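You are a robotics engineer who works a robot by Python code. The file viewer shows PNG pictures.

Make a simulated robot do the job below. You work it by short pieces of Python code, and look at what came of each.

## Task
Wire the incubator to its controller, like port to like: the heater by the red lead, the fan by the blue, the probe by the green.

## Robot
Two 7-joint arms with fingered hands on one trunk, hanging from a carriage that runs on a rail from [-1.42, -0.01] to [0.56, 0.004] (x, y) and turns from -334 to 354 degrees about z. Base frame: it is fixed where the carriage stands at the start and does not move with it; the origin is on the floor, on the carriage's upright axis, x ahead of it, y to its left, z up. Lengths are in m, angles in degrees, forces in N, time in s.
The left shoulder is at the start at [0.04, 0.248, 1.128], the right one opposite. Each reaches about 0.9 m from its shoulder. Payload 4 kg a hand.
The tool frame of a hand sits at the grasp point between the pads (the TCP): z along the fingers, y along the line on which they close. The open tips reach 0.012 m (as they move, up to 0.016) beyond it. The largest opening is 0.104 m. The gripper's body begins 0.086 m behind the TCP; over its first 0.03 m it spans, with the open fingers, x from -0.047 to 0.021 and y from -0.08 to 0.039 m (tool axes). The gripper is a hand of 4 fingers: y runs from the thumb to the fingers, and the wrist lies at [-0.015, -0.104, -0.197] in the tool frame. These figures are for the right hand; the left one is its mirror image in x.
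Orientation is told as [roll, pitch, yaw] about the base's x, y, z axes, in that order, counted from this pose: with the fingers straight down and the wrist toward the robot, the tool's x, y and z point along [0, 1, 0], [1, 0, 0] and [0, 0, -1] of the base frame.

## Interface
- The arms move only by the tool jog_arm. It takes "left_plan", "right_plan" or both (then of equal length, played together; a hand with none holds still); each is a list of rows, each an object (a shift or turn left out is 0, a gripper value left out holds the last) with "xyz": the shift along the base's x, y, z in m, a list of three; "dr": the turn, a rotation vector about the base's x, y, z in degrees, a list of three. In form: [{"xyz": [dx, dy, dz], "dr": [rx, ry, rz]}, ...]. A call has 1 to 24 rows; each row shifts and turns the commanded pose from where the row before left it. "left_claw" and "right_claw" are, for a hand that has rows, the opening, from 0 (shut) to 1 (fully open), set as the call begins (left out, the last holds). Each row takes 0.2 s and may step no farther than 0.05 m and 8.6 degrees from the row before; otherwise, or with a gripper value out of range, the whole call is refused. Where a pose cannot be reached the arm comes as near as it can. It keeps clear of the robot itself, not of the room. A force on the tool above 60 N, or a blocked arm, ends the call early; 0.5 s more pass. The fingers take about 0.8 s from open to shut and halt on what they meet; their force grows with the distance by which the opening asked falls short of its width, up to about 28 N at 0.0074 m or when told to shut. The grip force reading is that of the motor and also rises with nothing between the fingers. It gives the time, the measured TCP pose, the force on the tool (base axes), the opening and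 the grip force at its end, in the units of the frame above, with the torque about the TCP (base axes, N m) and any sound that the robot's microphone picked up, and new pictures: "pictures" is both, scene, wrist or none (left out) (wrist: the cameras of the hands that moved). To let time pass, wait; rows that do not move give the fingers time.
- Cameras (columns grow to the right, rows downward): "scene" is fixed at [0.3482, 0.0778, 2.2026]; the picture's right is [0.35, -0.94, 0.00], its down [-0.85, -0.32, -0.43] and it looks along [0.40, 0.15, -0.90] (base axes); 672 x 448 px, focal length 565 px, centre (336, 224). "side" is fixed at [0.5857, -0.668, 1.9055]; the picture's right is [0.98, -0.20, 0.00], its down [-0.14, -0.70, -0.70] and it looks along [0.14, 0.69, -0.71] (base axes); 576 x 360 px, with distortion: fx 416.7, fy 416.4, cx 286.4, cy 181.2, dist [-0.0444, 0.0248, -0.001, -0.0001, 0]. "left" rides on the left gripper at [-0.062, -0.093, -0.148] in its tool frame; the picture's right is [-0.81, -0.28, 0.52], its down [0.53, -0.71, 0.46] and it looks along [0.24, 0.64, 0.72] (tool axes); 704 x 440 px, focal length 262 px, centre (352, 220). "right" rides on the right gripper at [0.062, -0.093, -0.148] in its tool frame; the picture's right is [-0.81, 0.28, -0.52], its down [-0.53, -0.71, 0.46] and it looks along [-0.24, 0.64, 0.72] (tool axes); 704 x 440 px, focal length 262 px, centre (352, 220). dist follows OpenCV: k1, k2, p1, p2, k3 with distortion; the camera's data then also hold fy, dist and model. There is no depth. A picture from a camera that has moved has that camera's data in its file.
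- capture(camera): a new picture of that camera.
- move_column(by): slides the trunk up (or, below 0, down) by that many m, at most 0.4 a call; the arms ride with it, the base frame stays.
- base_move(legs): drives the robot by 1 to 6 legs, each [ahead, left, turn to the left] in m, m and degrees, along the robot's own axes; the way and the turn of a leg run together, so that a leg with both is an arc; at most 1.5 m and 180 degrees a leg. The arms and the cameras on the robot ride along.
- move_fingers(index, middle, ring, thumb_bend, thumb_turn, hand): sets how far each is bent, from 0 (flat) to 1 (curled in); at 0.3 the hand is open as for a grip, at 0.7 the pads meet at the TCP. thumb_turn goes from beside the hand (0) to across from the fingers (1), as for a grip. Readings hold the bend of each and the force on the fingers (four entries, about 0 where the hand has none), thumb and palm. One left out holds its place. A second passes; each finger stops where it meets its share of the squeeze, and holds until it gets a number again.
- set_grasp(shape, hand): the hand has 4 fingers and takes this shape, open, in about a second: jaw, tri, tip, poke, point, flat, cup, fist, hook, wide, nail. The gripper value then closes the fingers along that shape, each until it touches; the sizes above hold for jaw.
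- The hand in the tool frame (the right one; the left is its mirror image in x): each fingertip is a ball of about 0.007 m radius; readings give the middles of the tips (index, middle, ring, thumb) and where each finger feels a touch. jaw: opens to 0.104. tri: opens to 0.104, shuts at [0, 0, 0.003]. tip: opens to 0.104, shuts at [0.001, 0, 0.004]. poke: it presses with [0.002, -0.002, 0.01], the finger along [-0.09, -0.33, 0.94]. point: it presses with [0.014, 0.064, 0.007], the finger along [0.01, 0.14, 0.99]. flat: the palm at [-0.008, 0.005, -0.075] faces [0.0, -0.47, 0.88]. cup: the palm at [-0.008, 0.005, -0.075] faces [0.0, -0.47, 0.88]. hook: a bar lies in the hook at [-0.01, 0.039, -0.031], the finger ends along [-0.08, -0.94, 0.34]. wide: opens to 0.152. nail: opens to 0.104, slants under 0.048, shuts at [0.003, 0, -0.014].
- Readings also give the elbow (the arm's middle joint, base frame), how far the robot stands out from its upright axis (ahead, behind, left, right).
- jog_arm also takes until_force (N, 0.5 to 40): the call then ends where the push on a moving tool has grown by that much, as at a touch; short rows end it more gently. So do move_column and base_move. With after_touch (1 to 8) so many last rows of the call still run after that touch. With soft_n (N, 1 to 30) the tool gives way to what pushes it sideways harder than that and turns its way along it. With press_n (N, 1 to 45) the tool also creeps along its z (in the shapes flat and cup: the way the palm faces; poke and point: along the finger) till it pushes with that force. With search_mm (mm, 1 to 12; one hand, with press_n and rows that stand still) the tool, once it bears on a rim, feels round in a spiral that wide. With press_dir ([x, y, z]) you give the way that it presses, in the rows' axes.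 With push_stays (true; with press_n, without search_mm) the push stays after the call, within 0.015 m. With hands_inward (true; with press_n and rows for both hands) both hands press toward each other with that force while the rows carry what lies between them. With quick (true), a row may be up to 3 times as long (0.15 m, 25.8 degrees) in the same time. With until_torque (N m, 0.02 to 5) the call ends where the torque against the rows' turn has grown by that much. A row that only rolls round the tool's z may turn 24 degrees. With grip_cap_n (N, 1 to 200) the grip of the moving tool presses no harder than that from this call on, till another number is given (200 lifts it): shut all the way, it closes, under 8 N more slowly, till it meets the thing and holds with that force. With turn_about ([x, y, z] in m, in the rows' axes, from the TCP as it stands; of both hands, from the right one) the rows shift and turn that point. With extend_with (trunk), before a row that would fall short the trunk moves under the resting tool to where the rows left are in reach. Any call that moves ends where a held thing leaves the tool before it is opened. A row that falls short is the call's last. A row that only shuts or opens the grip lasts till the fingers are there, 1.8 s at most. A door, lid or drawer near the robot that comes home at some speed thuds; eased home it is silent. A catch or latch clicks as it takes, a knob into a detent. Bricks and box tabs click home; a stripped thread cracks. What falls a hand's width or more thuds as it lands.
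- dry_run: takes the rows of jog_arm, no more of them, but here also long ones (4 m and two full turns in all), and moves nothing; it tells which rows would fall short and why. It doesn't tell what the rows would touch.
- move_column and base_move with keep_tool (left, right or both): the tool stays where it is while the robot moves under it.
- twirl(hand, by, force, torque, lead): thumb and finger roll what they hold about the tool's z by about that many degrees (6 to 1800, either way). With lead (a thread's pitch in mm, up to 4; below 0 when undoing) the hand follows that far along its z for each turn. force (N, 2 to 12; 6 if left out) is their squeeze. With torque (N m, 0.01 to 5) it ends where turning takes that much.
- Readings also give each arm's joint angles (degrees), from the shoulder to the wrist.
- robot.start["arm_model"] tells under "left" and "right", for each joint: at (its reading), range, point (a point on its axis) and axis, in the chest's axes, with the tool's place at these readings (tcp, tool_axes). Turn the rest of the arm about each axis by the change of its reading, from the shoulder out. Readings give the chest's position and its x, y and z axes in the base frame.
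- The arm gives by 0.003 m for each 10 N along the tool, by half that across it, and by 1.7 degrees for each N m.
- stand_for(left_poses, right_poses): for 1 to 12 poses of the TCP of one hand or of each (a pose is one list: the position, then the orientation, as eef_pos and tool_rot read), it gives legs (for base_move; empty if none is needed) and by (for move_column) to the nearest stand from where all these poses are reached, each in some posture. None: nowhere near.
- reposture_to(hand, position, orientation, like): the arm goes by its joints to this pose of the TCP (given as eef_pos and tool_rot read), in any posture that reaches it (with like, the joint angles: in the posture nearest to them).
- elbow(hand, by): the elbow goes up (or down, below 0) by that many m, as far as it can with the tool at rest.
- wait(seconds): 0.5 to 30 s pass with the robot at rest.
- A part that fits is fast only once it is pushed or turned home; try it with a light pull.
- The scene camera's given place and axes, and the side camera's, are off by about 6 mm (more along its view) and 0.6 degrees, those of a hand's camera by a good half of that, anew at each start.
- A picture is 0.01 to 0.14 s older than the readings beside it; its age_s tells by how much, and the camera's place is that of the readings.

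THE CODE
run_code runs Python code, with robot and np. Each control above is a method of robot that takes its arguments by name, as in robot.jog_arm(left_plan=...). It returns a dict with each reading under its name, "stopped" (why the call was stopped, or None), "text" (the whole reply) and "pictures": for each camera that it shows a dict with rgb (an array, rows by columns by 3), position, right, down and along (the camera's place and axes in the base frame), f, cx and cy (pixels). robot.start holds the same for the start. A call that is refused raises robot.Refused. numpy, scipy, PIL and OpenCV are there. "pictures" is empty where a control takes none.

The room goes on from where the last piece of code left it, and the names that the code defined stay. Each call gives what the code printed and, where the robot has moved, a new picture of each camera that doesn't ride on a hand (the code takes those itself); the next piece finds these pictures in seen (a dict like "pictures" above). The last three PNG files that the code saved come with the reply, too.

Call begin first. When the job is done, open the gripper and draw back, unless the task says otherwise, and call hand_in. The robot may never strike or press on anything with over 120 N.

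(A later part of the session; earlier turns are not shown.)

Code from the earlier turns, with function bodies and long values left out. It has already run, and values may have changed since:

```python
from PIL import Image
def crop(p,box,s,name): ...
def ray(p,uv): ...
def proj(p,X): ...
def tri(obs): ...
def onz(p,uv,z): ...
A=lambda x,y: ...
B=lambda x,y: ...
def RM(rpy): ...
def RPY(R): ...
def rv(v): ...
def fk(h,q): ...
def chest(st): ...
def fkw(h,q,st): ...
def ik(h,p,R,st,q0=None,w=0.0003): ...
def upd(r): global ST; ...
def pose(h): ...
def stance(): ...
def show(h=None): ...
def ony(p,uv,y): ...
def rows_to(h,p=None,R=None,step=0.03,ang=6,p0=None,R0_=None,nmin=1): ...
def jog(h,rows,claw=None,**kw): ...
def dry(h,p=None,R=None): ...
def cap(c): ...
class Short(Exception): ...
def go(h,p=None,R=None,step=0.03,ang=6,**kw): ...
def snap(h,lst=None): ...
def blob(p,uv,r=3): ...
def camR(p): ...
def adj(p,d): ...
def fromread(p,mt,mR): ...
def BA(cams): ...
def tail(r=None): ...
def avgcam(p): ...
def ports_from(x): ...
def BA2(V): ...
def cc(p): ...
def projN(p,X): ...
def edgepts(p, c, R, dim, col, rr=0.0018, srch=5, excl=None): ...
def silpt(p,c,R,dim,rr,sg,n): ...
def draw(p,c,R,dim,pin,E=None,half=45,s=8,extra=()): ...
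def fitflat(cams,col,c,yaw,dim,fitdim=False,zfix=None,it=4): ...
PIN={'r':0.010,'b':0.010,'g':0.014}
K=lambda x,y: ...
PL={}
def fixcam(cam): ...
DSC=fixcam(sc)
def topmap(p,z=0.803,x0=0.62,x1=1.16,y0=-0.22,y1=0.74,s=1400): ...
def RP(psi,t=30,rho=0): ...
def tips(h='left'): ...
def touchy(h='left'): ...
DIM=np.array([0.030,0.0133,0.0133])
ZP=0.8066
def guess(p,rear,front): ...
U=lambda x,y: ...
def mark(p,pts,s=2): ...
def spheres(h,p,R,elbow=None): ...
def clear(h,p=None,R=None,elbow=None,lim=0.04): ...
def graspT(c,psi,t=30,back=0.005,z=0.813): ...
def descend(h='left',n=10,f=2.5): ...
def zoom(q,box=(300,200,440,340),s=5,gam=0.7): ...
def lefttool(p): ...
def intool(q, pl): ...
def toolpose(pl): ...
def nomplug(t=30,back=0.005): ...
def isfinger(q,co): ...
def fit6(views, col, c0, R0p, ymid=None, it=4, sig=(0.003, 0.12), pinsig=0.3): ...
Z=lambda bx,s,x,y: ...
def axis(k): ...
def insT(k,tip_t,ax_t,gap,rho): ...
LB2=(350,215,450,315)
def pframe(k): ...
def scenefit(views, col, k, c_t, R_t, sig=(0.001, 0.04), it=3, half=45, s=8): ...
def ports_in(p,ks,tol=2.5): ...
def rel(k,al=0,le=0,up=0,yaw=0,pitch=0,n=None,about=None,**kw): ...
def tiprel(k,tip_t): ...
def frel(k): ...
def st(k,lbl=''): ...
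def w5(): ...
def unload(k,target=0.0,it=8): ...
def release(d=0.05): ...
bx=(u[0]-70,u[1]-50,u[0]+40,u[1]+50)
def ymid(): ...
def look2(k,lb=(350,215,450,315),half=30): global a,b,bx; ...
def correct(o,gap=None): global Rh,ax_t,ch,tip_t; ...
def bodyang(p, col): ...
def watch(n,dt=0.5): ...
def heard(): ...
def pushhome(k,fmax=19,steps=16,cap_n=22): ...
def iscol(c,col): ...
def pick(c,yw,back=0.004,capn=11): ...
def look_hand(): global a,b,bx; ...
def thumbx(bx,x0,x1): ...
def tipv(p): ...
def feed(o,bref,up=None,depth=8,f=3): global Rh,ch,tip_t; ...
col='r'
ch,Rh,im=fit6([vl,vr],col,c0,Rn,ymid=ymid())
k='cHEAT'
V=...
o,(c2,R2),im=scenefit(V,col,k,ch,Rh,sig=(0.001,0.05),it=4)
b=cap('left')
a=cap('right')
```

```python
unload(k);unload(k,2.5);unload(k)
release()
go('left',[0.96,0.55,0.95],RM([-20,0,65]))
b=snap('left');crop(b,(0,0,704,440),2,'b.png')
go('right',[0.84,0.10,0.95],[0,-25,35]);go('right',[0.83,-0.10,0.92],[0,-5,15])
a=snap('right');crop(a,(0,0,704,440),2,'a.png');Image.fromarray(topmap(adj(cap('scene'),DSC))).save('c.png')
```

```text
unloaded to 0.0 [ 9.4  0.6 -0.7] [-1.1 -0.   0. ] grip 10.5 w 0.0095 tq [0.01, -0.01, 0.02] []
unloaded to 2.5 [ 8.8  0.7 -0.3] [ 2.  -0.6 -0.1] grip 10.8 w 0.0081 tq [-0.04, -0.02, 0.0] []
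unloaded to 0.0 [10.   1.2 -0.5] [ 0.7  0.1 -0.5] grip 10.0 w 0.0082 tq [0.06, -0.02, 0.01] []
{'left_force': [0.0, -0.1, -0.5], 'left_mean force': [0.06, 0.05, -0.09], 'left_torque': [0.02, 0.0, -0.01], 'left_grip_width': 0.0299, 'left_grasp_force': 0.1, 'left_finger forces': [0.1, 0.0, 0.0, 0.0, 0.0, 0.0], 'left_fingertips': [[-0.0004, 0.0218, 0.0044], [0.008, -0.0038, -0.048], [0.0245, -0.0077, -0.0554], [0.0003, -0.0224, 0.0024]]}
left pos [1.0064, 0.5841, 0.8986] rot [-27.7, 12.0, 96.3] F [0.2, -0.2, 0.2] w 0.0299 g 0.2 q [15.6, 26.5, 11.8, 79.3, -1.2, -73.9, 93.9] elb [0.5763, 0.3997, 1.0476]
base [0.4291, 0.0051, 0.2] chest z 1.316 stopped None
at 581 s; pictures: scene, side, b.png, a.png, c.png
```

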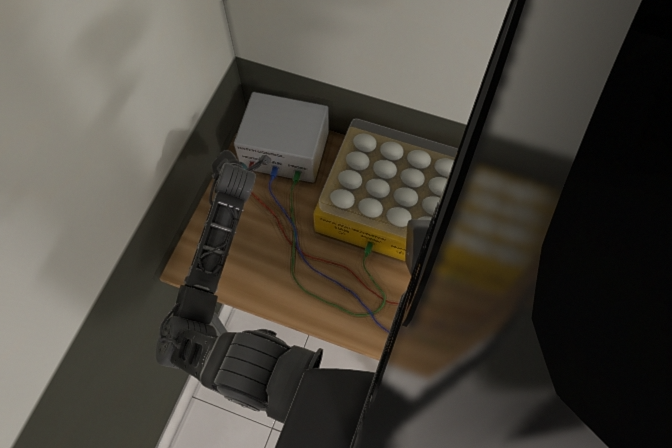

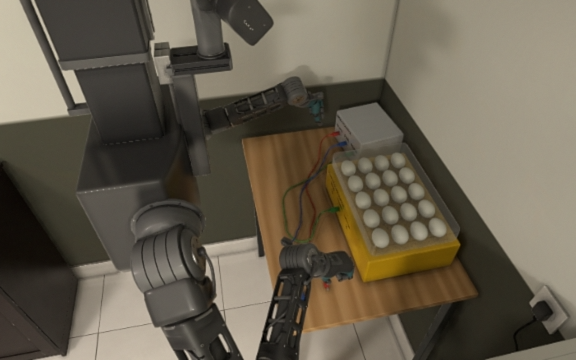

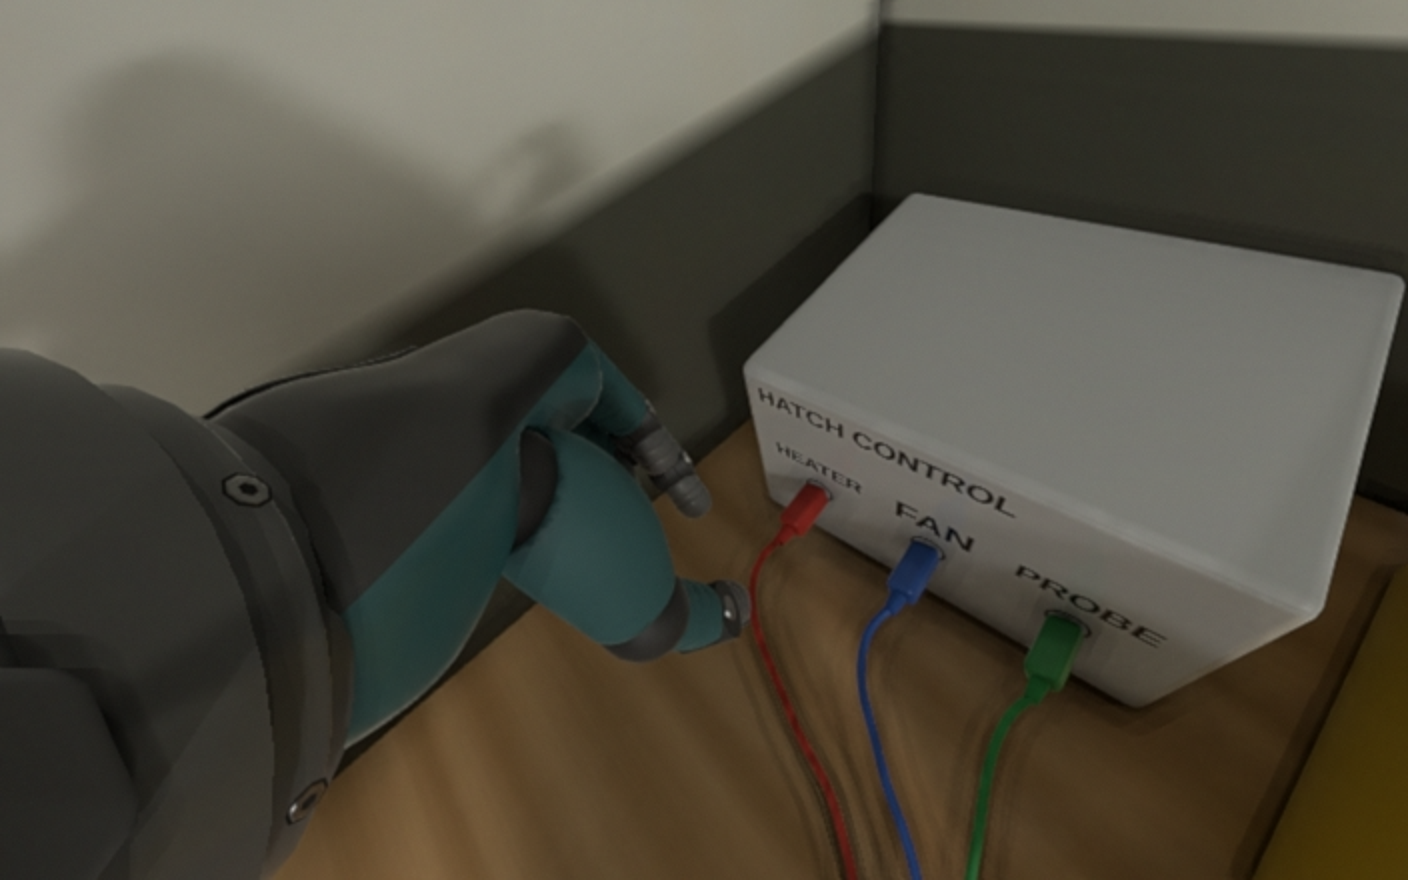

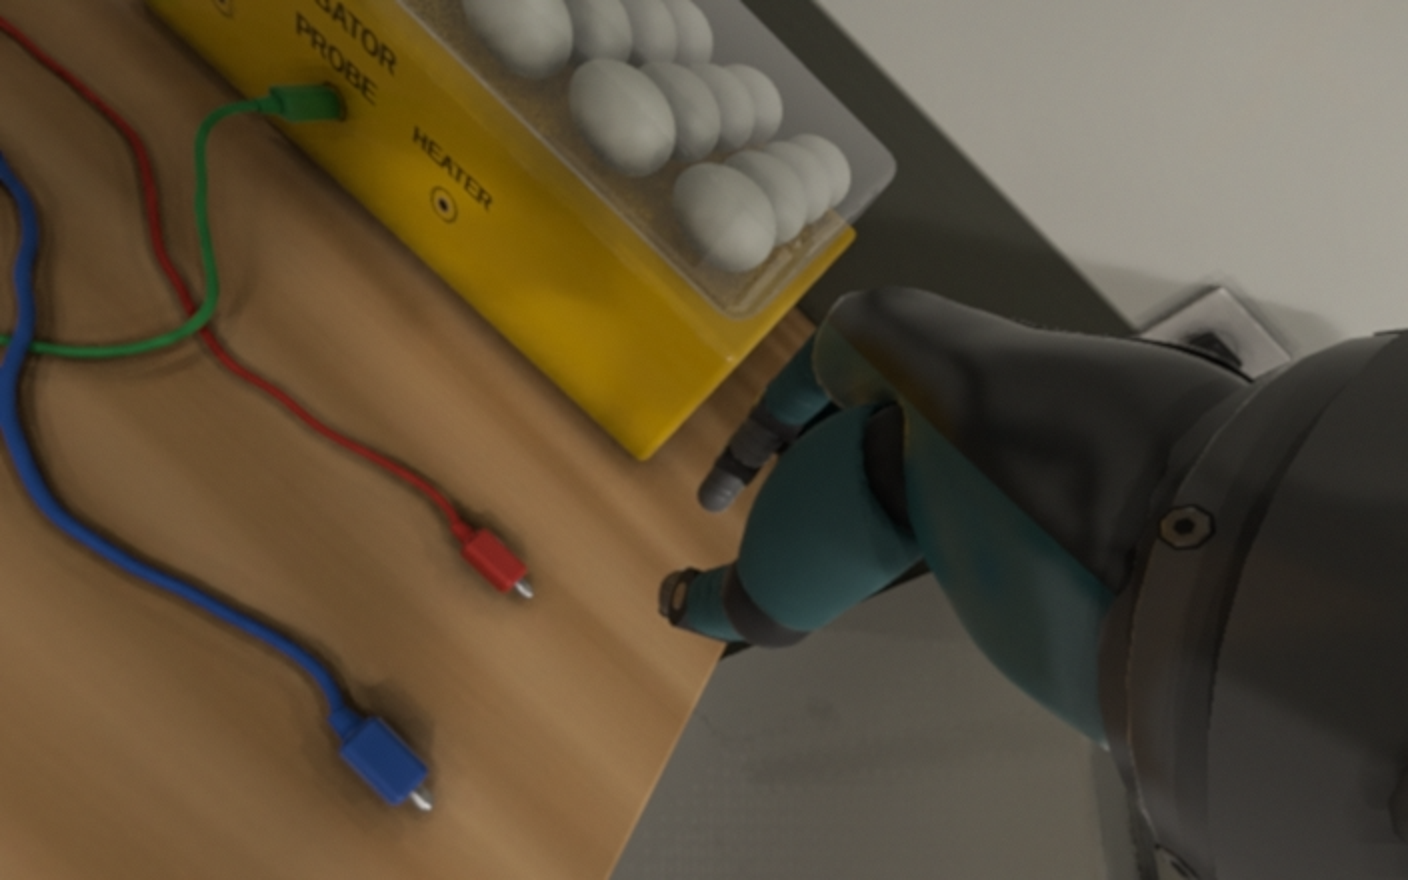

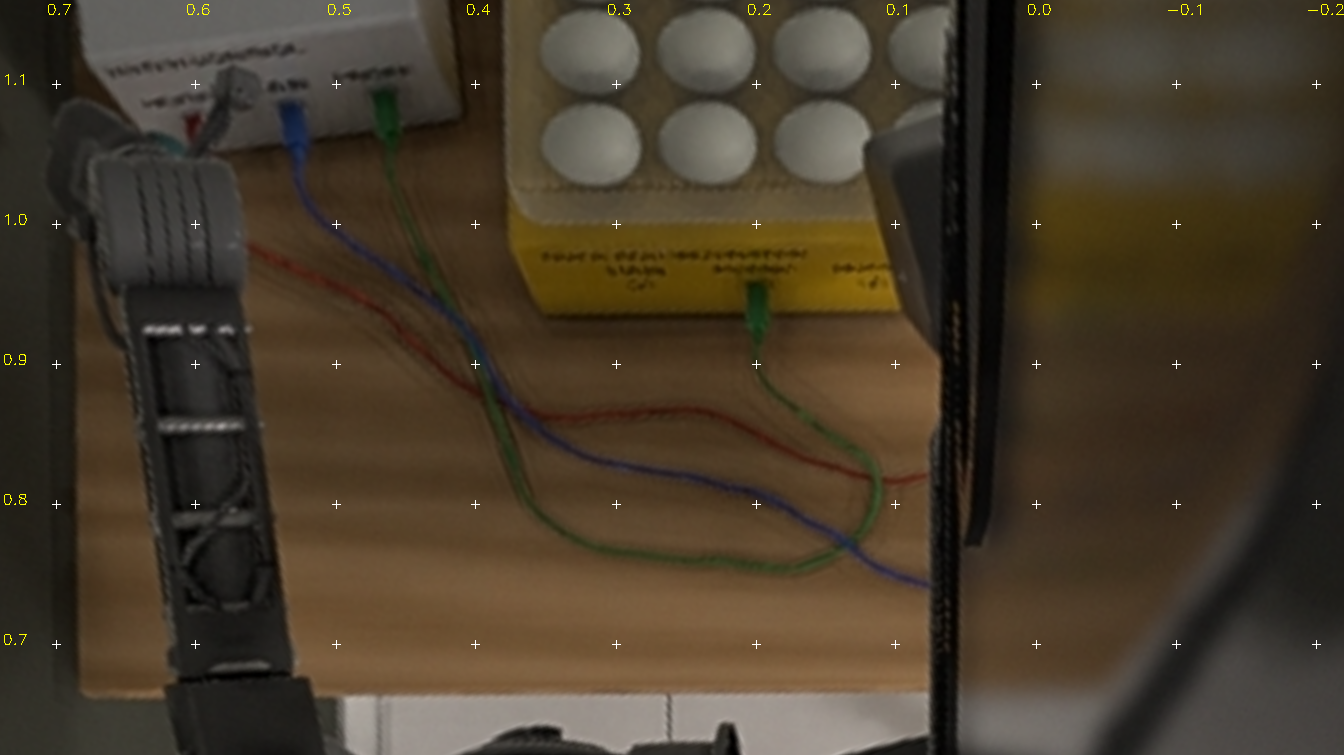

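```python
q=cc(a)
c,yw=guess(q,(236,269),(258,291));c,yw,dm,im1=fitflat([q],'r',c,yw,DIM,zfix=ZP);print(c,yw);PL['rR']=(c,yw)
c,yw=guess(q,(178,365),(206,394));c,yw,dm,im2=fitflat([q],'b',c,yw,DIM,zfix=ZP);print(c,yw);PL['bR']=(c,yw)
go('right',[0.85,-0.27,0.92],[0,-20,15])
gp,gR=graspT(*PL['rR'],back=0.0045)
go('left',[0.86,0.35,0.96],RP(-60));go('left',[0.83,0.10,0.93],gR);go('left',gp+[0,0.035,0.06],gR);show('left');print(clear('left'))
upd(robot.set_grasp(shape='tip',hand='left'));jog('left',[{}]*5,claw=0.28)
b=snap('left');c,yw,dm,im=fitflat([cc(b)],'r',*PL['rR'],DIM,zfix=ZP);print(c,yw)
Image.fromarray(np.hstack([im1[0],im2[0],im[0]])).save('a.png');crop(b,(0,0,704,440),2,'b.png')
```

```text
[ 0.8298 -0.0476  0.8066] -90.80779818516976
[ 0.7486 -0.0738  0.8067] -93.11379491966588
left pos [0.8332, -0.0075, 0.8734] rot [-30.2, 0.1, -1.0] F [0.9, -0.9, 0.4] w 0.0299 g 0.1 q [-8.8, 13.6, -33.0, 116.3, 5.4, -55.1, 45.8] elb [0.4445, 0.3116, 1.0009]
base [0.4291, 0.005, 0.2] chest z 1.3167 stopped None
[]
[ 0.8294 -0.0469  0.8065] -90.5968049607352
at 593 s; pictures: scene, side, a.png, b.png
```

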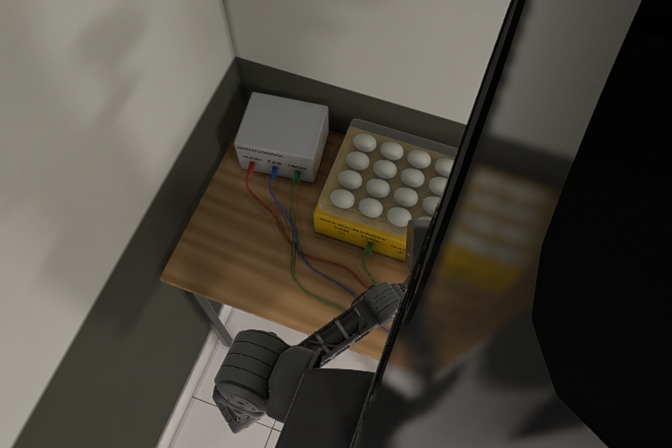

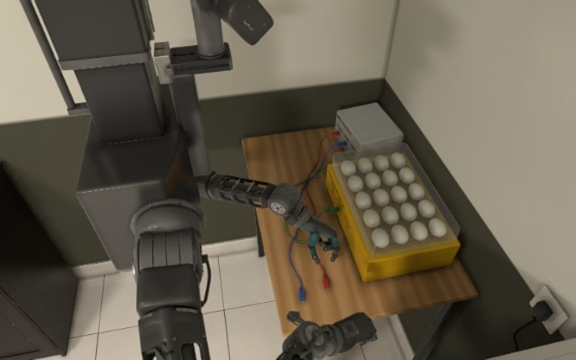

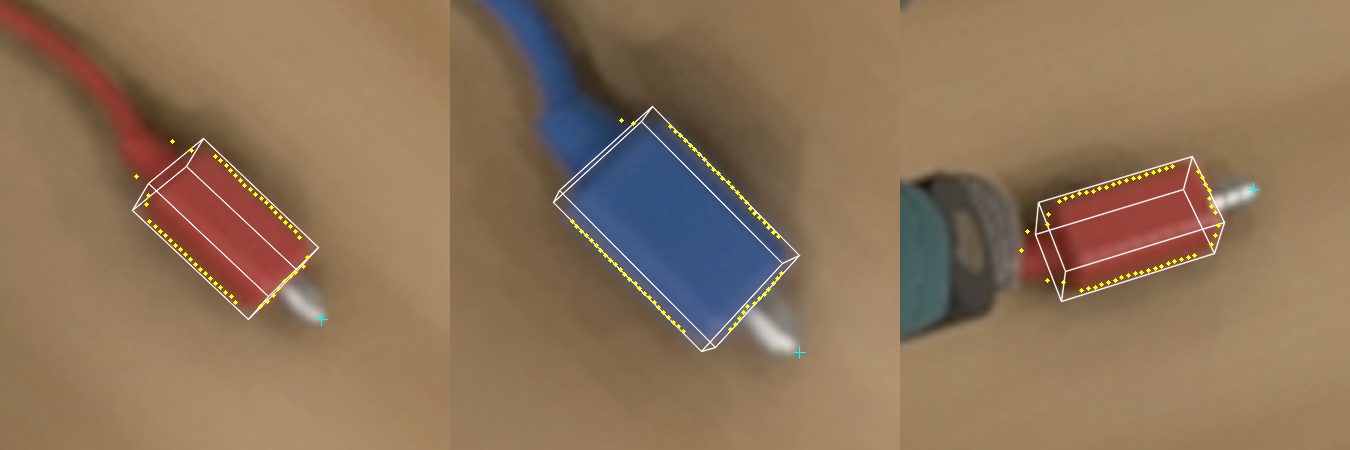

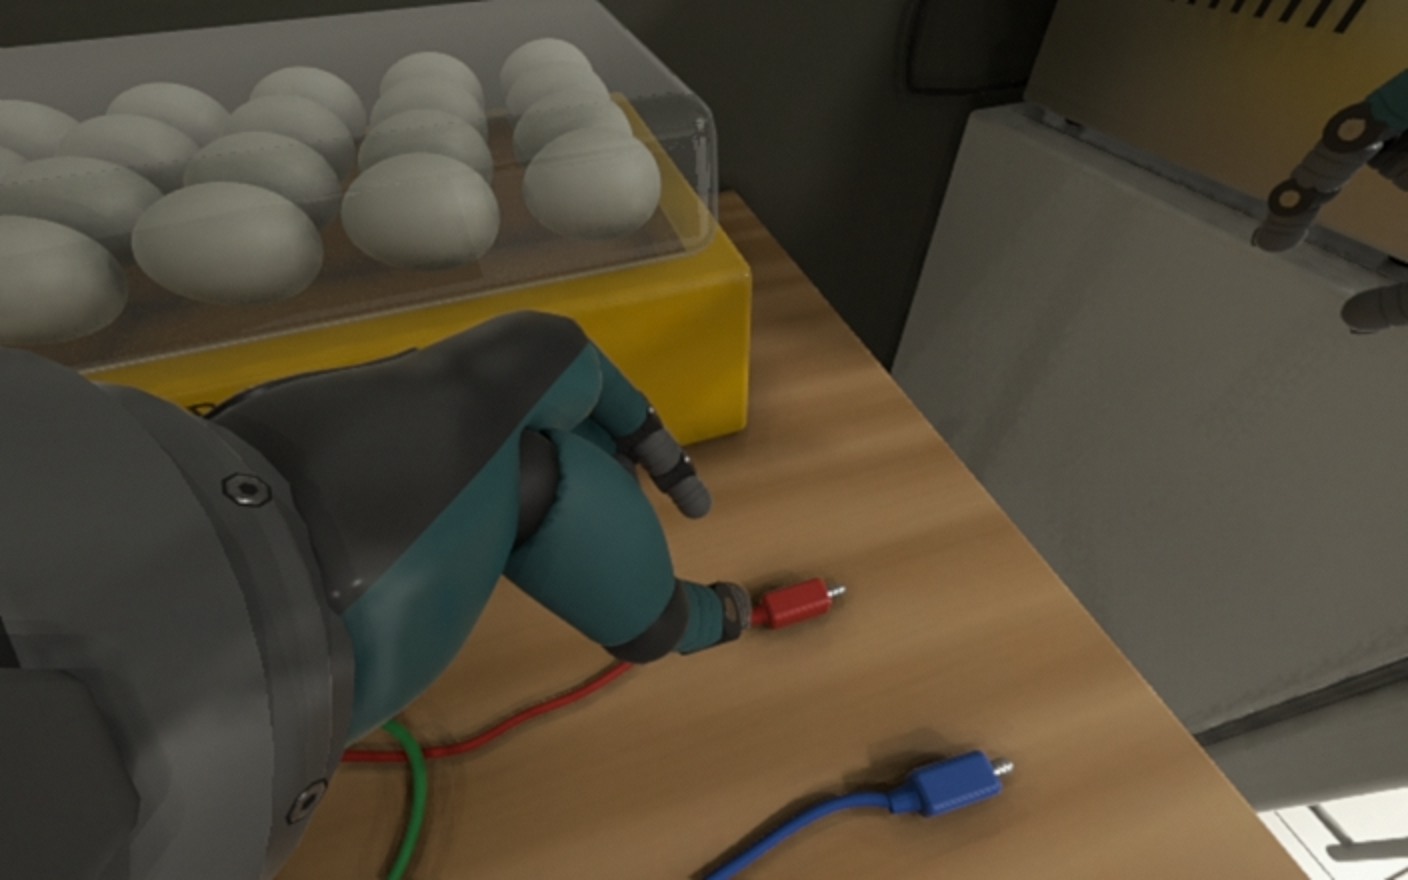

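```python
col='r';G0,G1=pick((c+PL['rR'][0])/2,-90.7,back=0.0045,capn=14)
```

```text
[]
left pos [0.83, -0.0429, 0.8133] rot [-29.6, -0.1, -0.5] F [-0.5, -0.9, 1.0] w 0.0291 g 0.1 q [-6.0, 11.9, -39.8, 104.3, -2.1, -46.4, 53.5] elb [0.4579, 0.2991, 0.9953]
base [0.4291, 0.0051, 0.2] chest z 1.3164 stopped stopped in row 8 (left hand): the force on the tool changed by as much as was asked; the commanded pose now lies on the row's line, as far along as the tool got
{'left_force': [-0.5, -0.9, 1.0], 'left_torque': [0.01, 0.03, -0.01], 'left_grip_width': 0.0291, 'left_grasp_force': 0.1, 'left_finger forces': [0.0, 0.1, 0.0, 0.0, 0.3, 0.0], 'left_fingertips': [[-0.0005, 0.0213, 0.004], [0.0091, -0.003, -0.0472], [0.0245, -0.0077, -0.0554], [-0.0001, -0.0228, 0.0028]], 'left_touch': [None, None, None, [0.0046, -0.0254, 0.0109]]}
{'left_force': [0.4, -1.0, 0.9], 'left_mean force': [-0.18, 0.06, 0.57], 'left_torque': [0.0, 0.02, -0.02], 'left_grip_width': 0.0118, 'left_grasp_force': 6.3, 'left_finger forces': [5.5, 0.0, 0.1, 0.1, 5.6, 0.0], 'left_fingertips': [[0.0, 0.0101, 0.0045], [0.0079, -0.0034, -0.0576], [0.0248, -0.0055, -0.0653], [-0.0004, -0.0152, 0.0024]], 'left_touch': [[-0.0011, 0.0043, 0.0036], None, None, [0.0003, -0.009, 0.0016]]}
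left pos [0.8288, -0.0439, 0.8357] rot [-29.6, -0.1, -0.5] F [0.09, 0.21, -0.23] w 0.0118 g 6.4 q [-6.1, 12.0, -39.6, 108.3, -1.8, -50.2, 53.2] elb [0.4585, 0.2961, 0.9923]
base [0.4291, 0.0051, 0.2] chest z 1.3165 stopped None
{'left_force': [-0.3, 0.1, -0.1], 'left_mean force': [0.09, 0.21, -0.23], 'left_torque': [-0.03, -0.02, -0.04], 'left_grip_width': 0.0118, 'left_grasp_force': 6.4, 'left_finger forces': [5.5, 0.0, 0.1, 0.0, 5.5, 0.0], 'left_fingertips': [[0.0, 0.0101, 0.0045], [0.0079, -0.0034, -0.0576], [0.0248, -0.0055, -0.0653], [-0.0004, -0.0152, 0.0024]], 'left_touch': [[-0.0012, 0.0051, 0.0046], None, None, [-0.0001, -0.0088, 0.0022]]}
left joints allow a turn about the tool's z of: [60.0, -40.0]
at 602 s; pictures: scene, side, a.png
```

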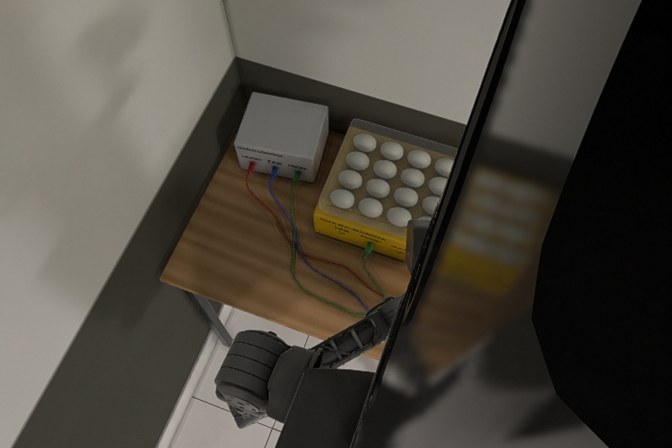

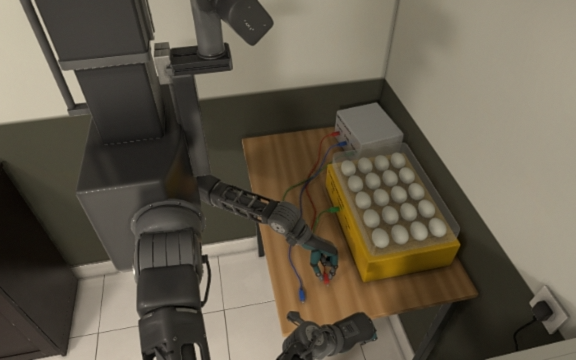

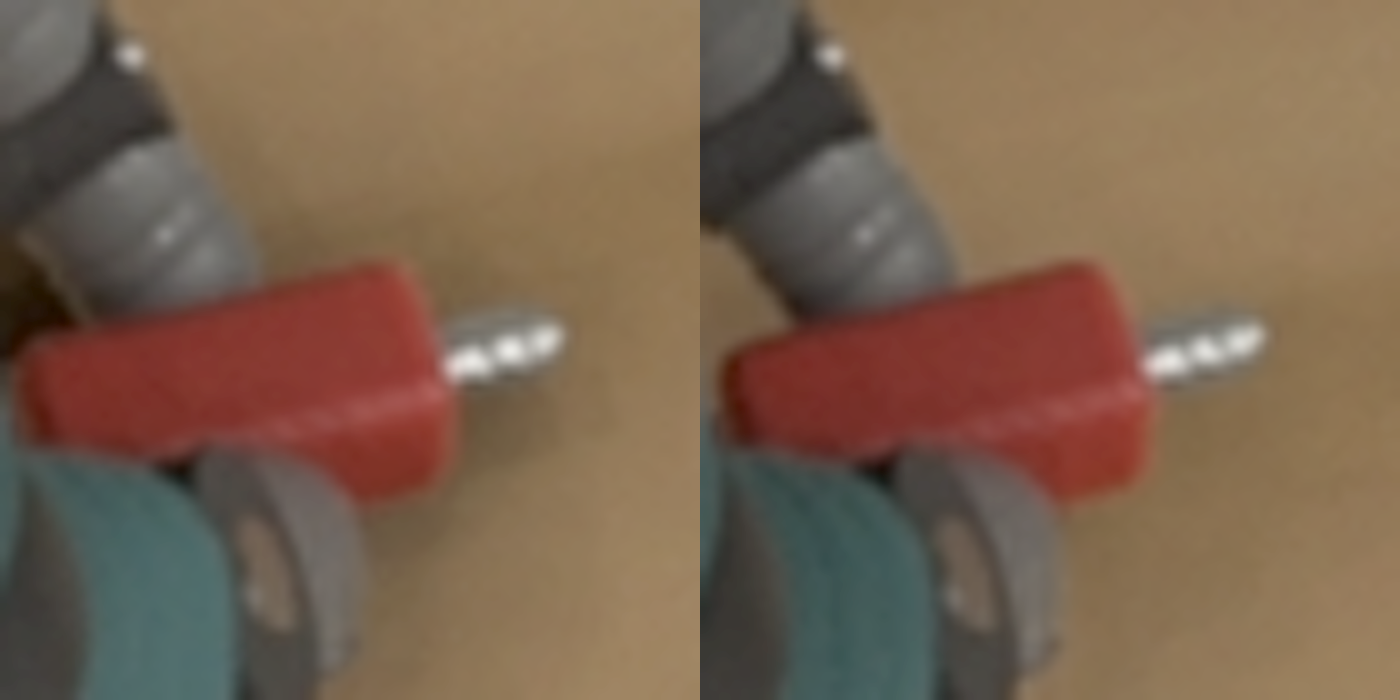

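```python
jog('left',[{}]*4,claw=0,grip_cap_n=20);touchy()
c0,Rn=nomplug(back=0.0045)
go('left',[0.84,0.0,0.875],RP(-60),step=0.012,ang=3)
go('left',[0.855,0.06,0.88],RP(-20,30,5),step=0.012,ang=3)
b=snap('left')
ch,Rh,im=fit6([(lefttool(b),None,None,isfinger)],col,c0,Rn,ymid=ymid(),sig=(np.array([0.003,0.003,0.001]),np.array([0.2,0.02,0.15])))
tip_t=ch+Rh[:,0]*(0.015+PIN[col]);ax_t=Rh[:,0];k='iHEAT'
p,R=insT(k,tip_t,ax_t,0.009,8)
go('left',p-axis(k)*0.015+[0,0,0.015],R,step=0.01,ang=3,until_force=3);go('left',p,R,step=0.006,until_force=3);show('left')
Rr=RM([0,-10,55]);pr_=[0.885,-0.075,0.87];print(clear('right',pr_,Rr,[0.65,-0.45,1.15]))
go('right',[0.87,-0.18,0.90],[0,-12,45]);go('right',pr_,Rr,until_force=3);show('right');print(clear('right'))
watch(3,1.0);look2(k);crop(a,(0,0,704,440),2,'b.png')
```

```text
{'left_force': [0.8, 0.8, -0.3], 'left_mean force': [-0.05, -0.17, 0.08], 'left_torque': [0.02, 0.0, 0.0], 'left_grip_width': 0.0103, 'left_grasp_force': 9.1, 'left_finger forces': [7.7, 0.1, 0.1, 0.0, 7.8, 0.0], 'left_fingertips': [[0.0, 0.0101, 0.0045], [0.0093, -0.0016, -0.0588], [0.0248, -0.004, -0.0648], [-0.0012, -0.0137, 0.0031]], 'left_touch': [[-0.0006, 0.0051, 0.0035], None, None, [-0.0004, -0.0091, 0.0028]]}
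dc(mm, along/side/up) [-1.5207 -0.4483 -0.2037] roll,pitch(down+),yaw [ 8.7684 -0.2739 -1.5634] tip rel nominal [23.4698 -1.1369 -0.1367] offs []
left pos [0.8979, 0.1157, 0.8535] rot [-29.6, 7.9, 91.9] F [0.8, 0.1, -1.1] w 0.0092 g 9.1 q [2.3, 0.6, -35.9, 99.5, -38.3, -98.5, 133.1] elb [0.5069, 0.2365, 0.992]
base [0.4291, 0.0051, 0.2] chest z 1.3165 stopped None
[]
right pos [0.8878, -0.0777, 0.8698] rot [0.4, -9.9, 54.6] F [-0.5, 0.4, 0.5] w 0.0247 g 0.0 q [40.5, 49.9, -75.8, 108.1, 47.0, -29.8, 7.8] elb [0.627, -0.4744, 1.1437]
base [0.4291, 0.005, 0.2] chest z 1.3166 stopped None
[]
621.3 (np.float64(-14.3), np.float64(25.6), np.float64(44.8)) 9.1 [0.0, 0.0101, 0.0045] [-0.001, -0.0143, 0.0028] [0.67, 1.0, 1.0, 0.65, 1.0]
622.3 (np.float64(-14.0), np.float64(25.6), np.float64(44.8)) 8.9 [0.0, 0.0101, 0.0045] [-0.001, -0.0143, 0.0028] [0.67, 1.0, 1.0, 0.65, 1.0]
623.3 (np.float64(-14.2), np.float64(25.6), np.float64(44.8)) 9.1 [0.0, 0.0101, 0.0045] [-0.001, -0.0143, 0.0028] [0.67, 1.0, 1.0, 0.65, 1.0]
(279, 93, 339, 153) [-9.7  0.8 -2. ]
at 624 s; pictures: scene, side, a.png, b.png
```

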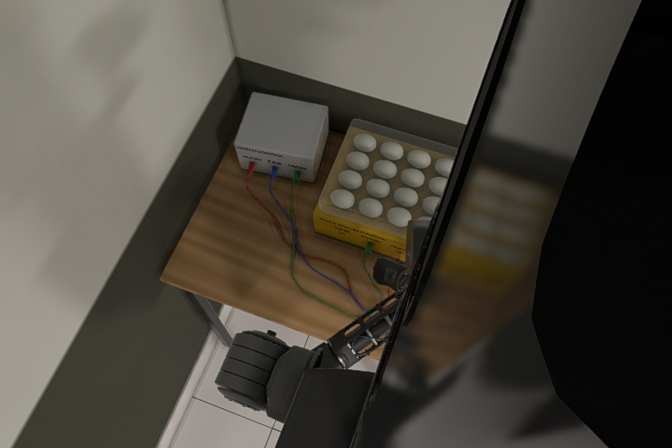

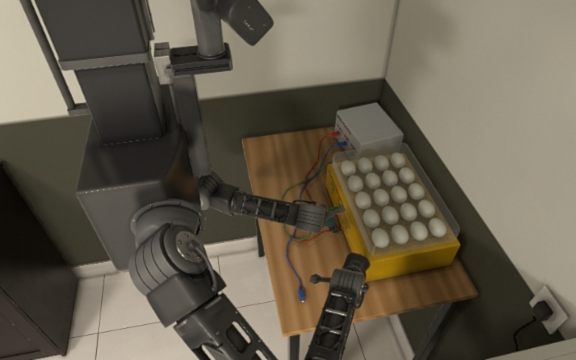

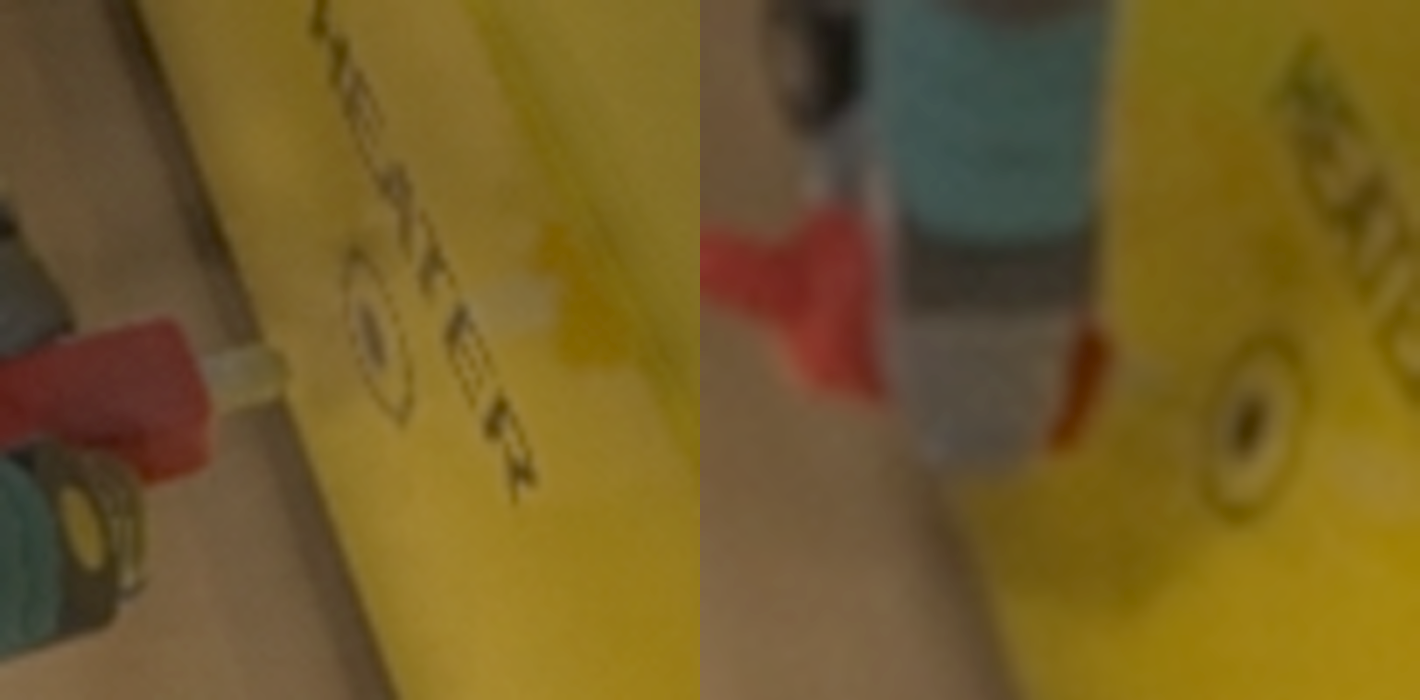

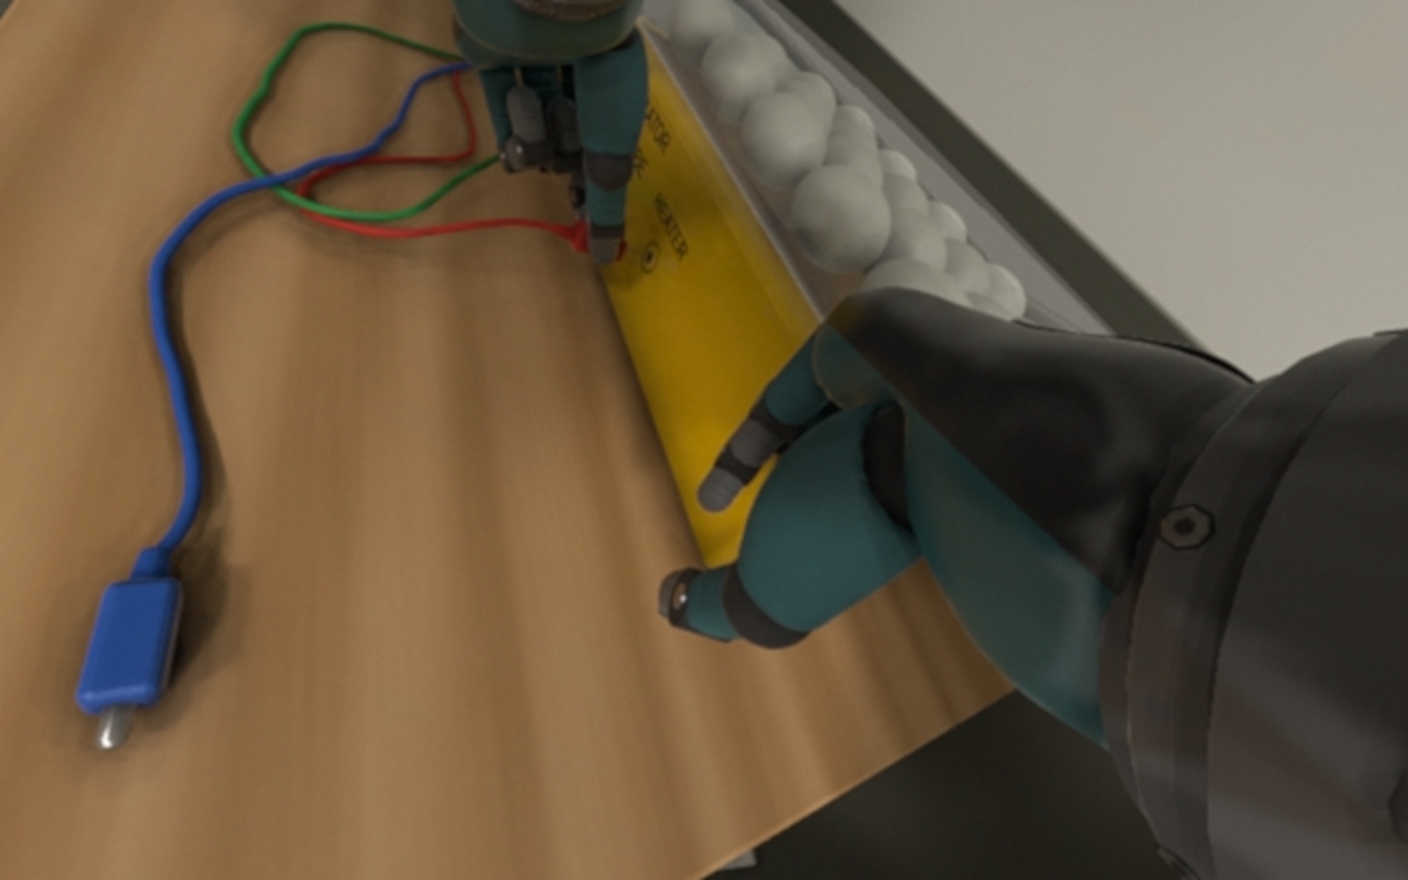

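```python
V=[dict(pic=b,tip=Z(LB2,7,290,368),pp=[Z(LB2,7,222,384)],ports={k:Z(LB2,7,375,336)}),dict(pic=a,ports=ports_in(a,[k]),excl=lambda q,co:(Z(bx,12,165,0)[0]<q[0]<Z(bx,12,375,0)[0]))]
o,(c2,R2),im=scenefit(V,col,k,ch,Rh,sig=(0.001,0.04),it=4);Image.fromarray(im).save('b.png')
```

```text
iHEAT [-0.4 -0.5]; 
tip-port mm (along,left,up), axis deg (left,up): [-9.42 -0.55 -1.1  -0.02  0.41] +- [0.32 0.49 1.1  0.87 1.66]
 in-hand change [0.19 0.05 0.33] [-1.  -0.4  0.2]
at 624 s; pictures: b.png
```

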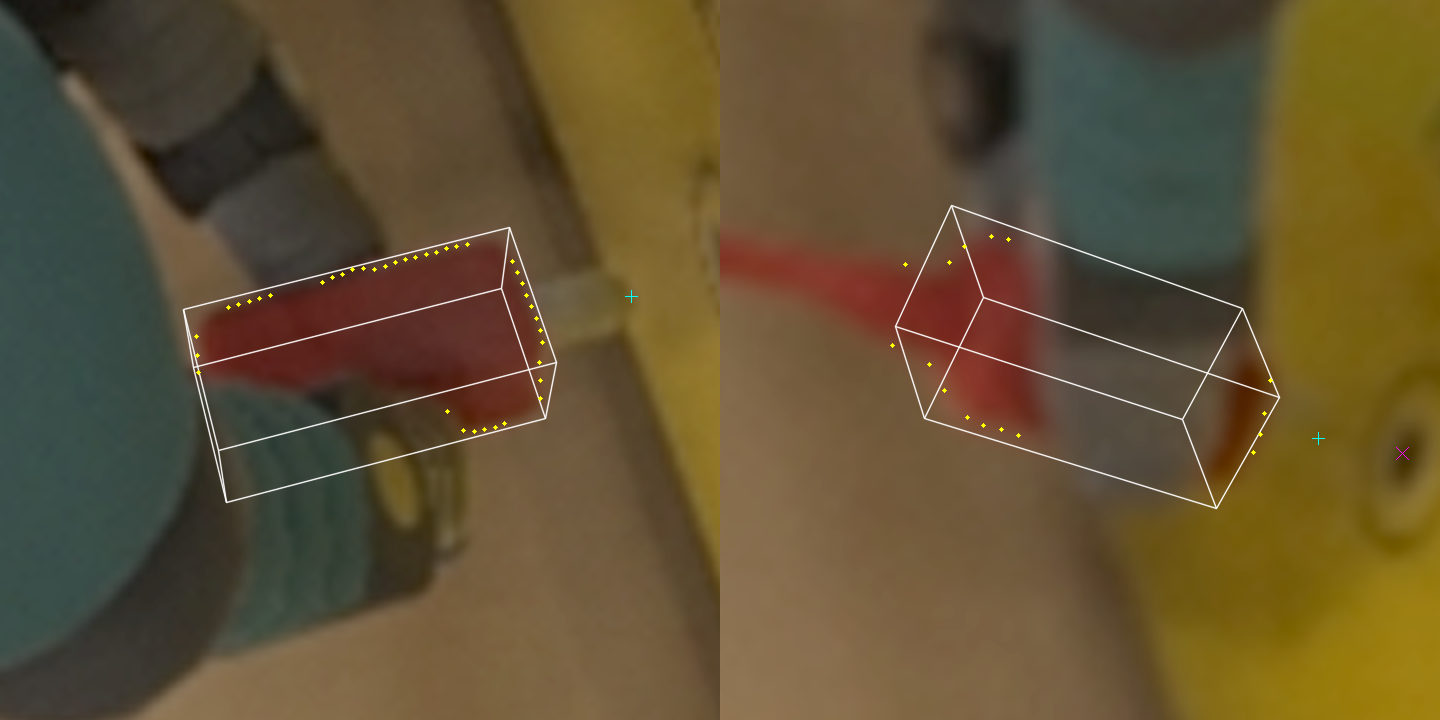

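```python
b=feed(o,b,depth=5)
```

```text
drift left mm 0.22 [-1.7  0.2  0.3]
 [ 2.1  1.3 -1.4] [-3.   3.2 -1.5] grip 14.8 w 0.0095 tq [0.02, 0.05, 0.12] []
stopped in row 12 (left hand): the force on the tool changed by as much as was asked; the commanded pose now lies on the row's line, as far along as the tool got
 [ 3.5 -1.   0.5] [-0.2  1.1 -0.5] grip 8.3 w 0.0086 tq [0.01, -0.01, -0.05] []
at 629 s; pictures: scene, side, a.png
```

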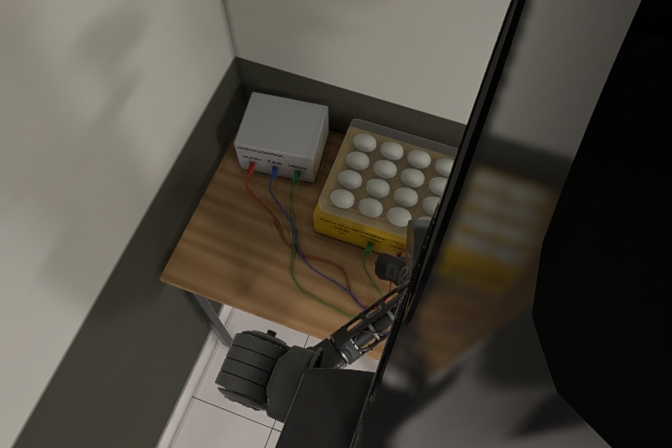

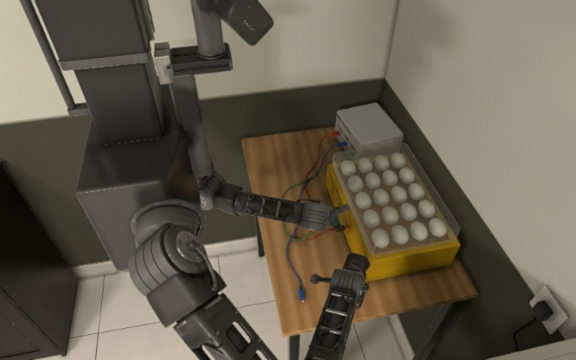

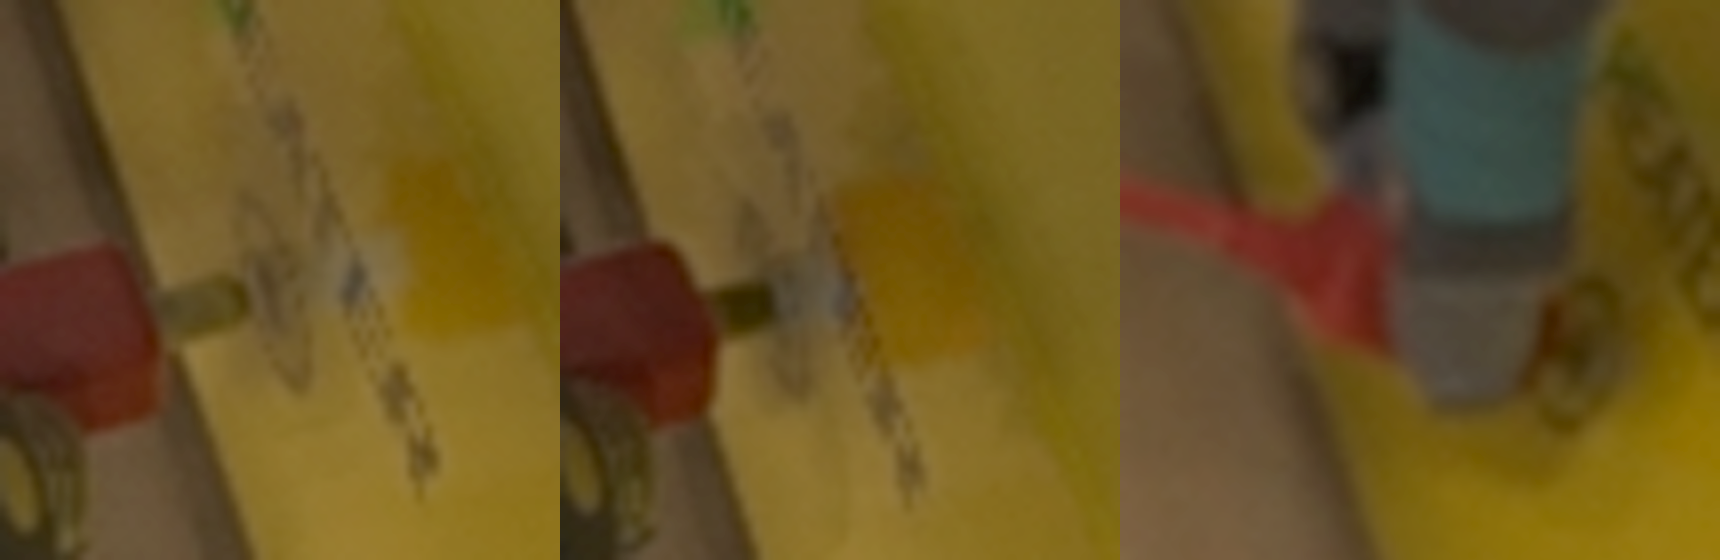

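```python
rel(k,le=0.3,up=-0.2);w5();st(k)
print(pushhome(k,steps=12,fmax=18))
b=cap('left');a=cap('right')
Image.fromarray(np.hstack([zoom(b,(340,230,420,300),10),zoom(a,(bx[0],bx[1]-5,bx[2],bx[3]+5),10)])).save('a.png')
```

```text
[ 3.5 -1.   1.3] [ 0.6 -1.4  0.4] grip 8.6 w 0.0109 tq [0.01, -0.03, -0.05] []
push [ 2.5 -1.   0.6] [-2.  -0.7  0.5] grip 12.9 w 0.0095 tq [-0.03, -0.01, 0.0] []
push [ 6.2 -1.2  0.1] [-3.4 -0.1  0.4] grip 22.0 w 0.0088 tq [0.05, 0.0, 0.05] []
push [ 6.7 -1.2 -0.7] [-6.5 -0.3  0.9] grip 21.3 w 0.0088 tq [-0.01, -0.03, 0.01] []
push [ 6.6 -1.5 -0.5] [-7.1  0.3  0.7] grip 22.5 w 0.0088 tq [0.0, 0.0, 0.0] []
push [ 9.  -0.4  0.6] [-9.7  0.4  1.4] grip 21.9 w 0.0088 tq [0.01, 0.02, 0.01] []
!! [10.9 -0.8  0.4] [-7.9  1.2  0.8] grip 21.8 w 0.0088 tq [-0.03, 0.04, 0.01] ['heard: snap']
push [10.8 -0.9  0.3] [-7.7  0.3  0.5] grip 21.4 w 0.0088 tq [0.01, 0.0, 0.04] []
push [10.9 -0.6  0.1] [-9.5  0.5  0.3] grip 22.1 w 0.0088 tq [-0.02, 0.03, -0.02] []
push [11.6 -0.9 -0.8] [-11.4  -0.3   0.9] grip 21.9 w 0.0088 tq [-0.03, 0.02, -0.01] []
push [11.9 -0.8 -0.9] [-13.3   0.6   0.7] grip 21.6 w 0.0088 tq [0.05, -0.01, 0.0] []
push [13.8 -0.1  0.2] [-15.3   0.4   0.6] grip 22.2 w 0.0086 tq [0.0, 0.03, 0.0] []
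True
at 642 s; pictures: scene, side, a.png
```

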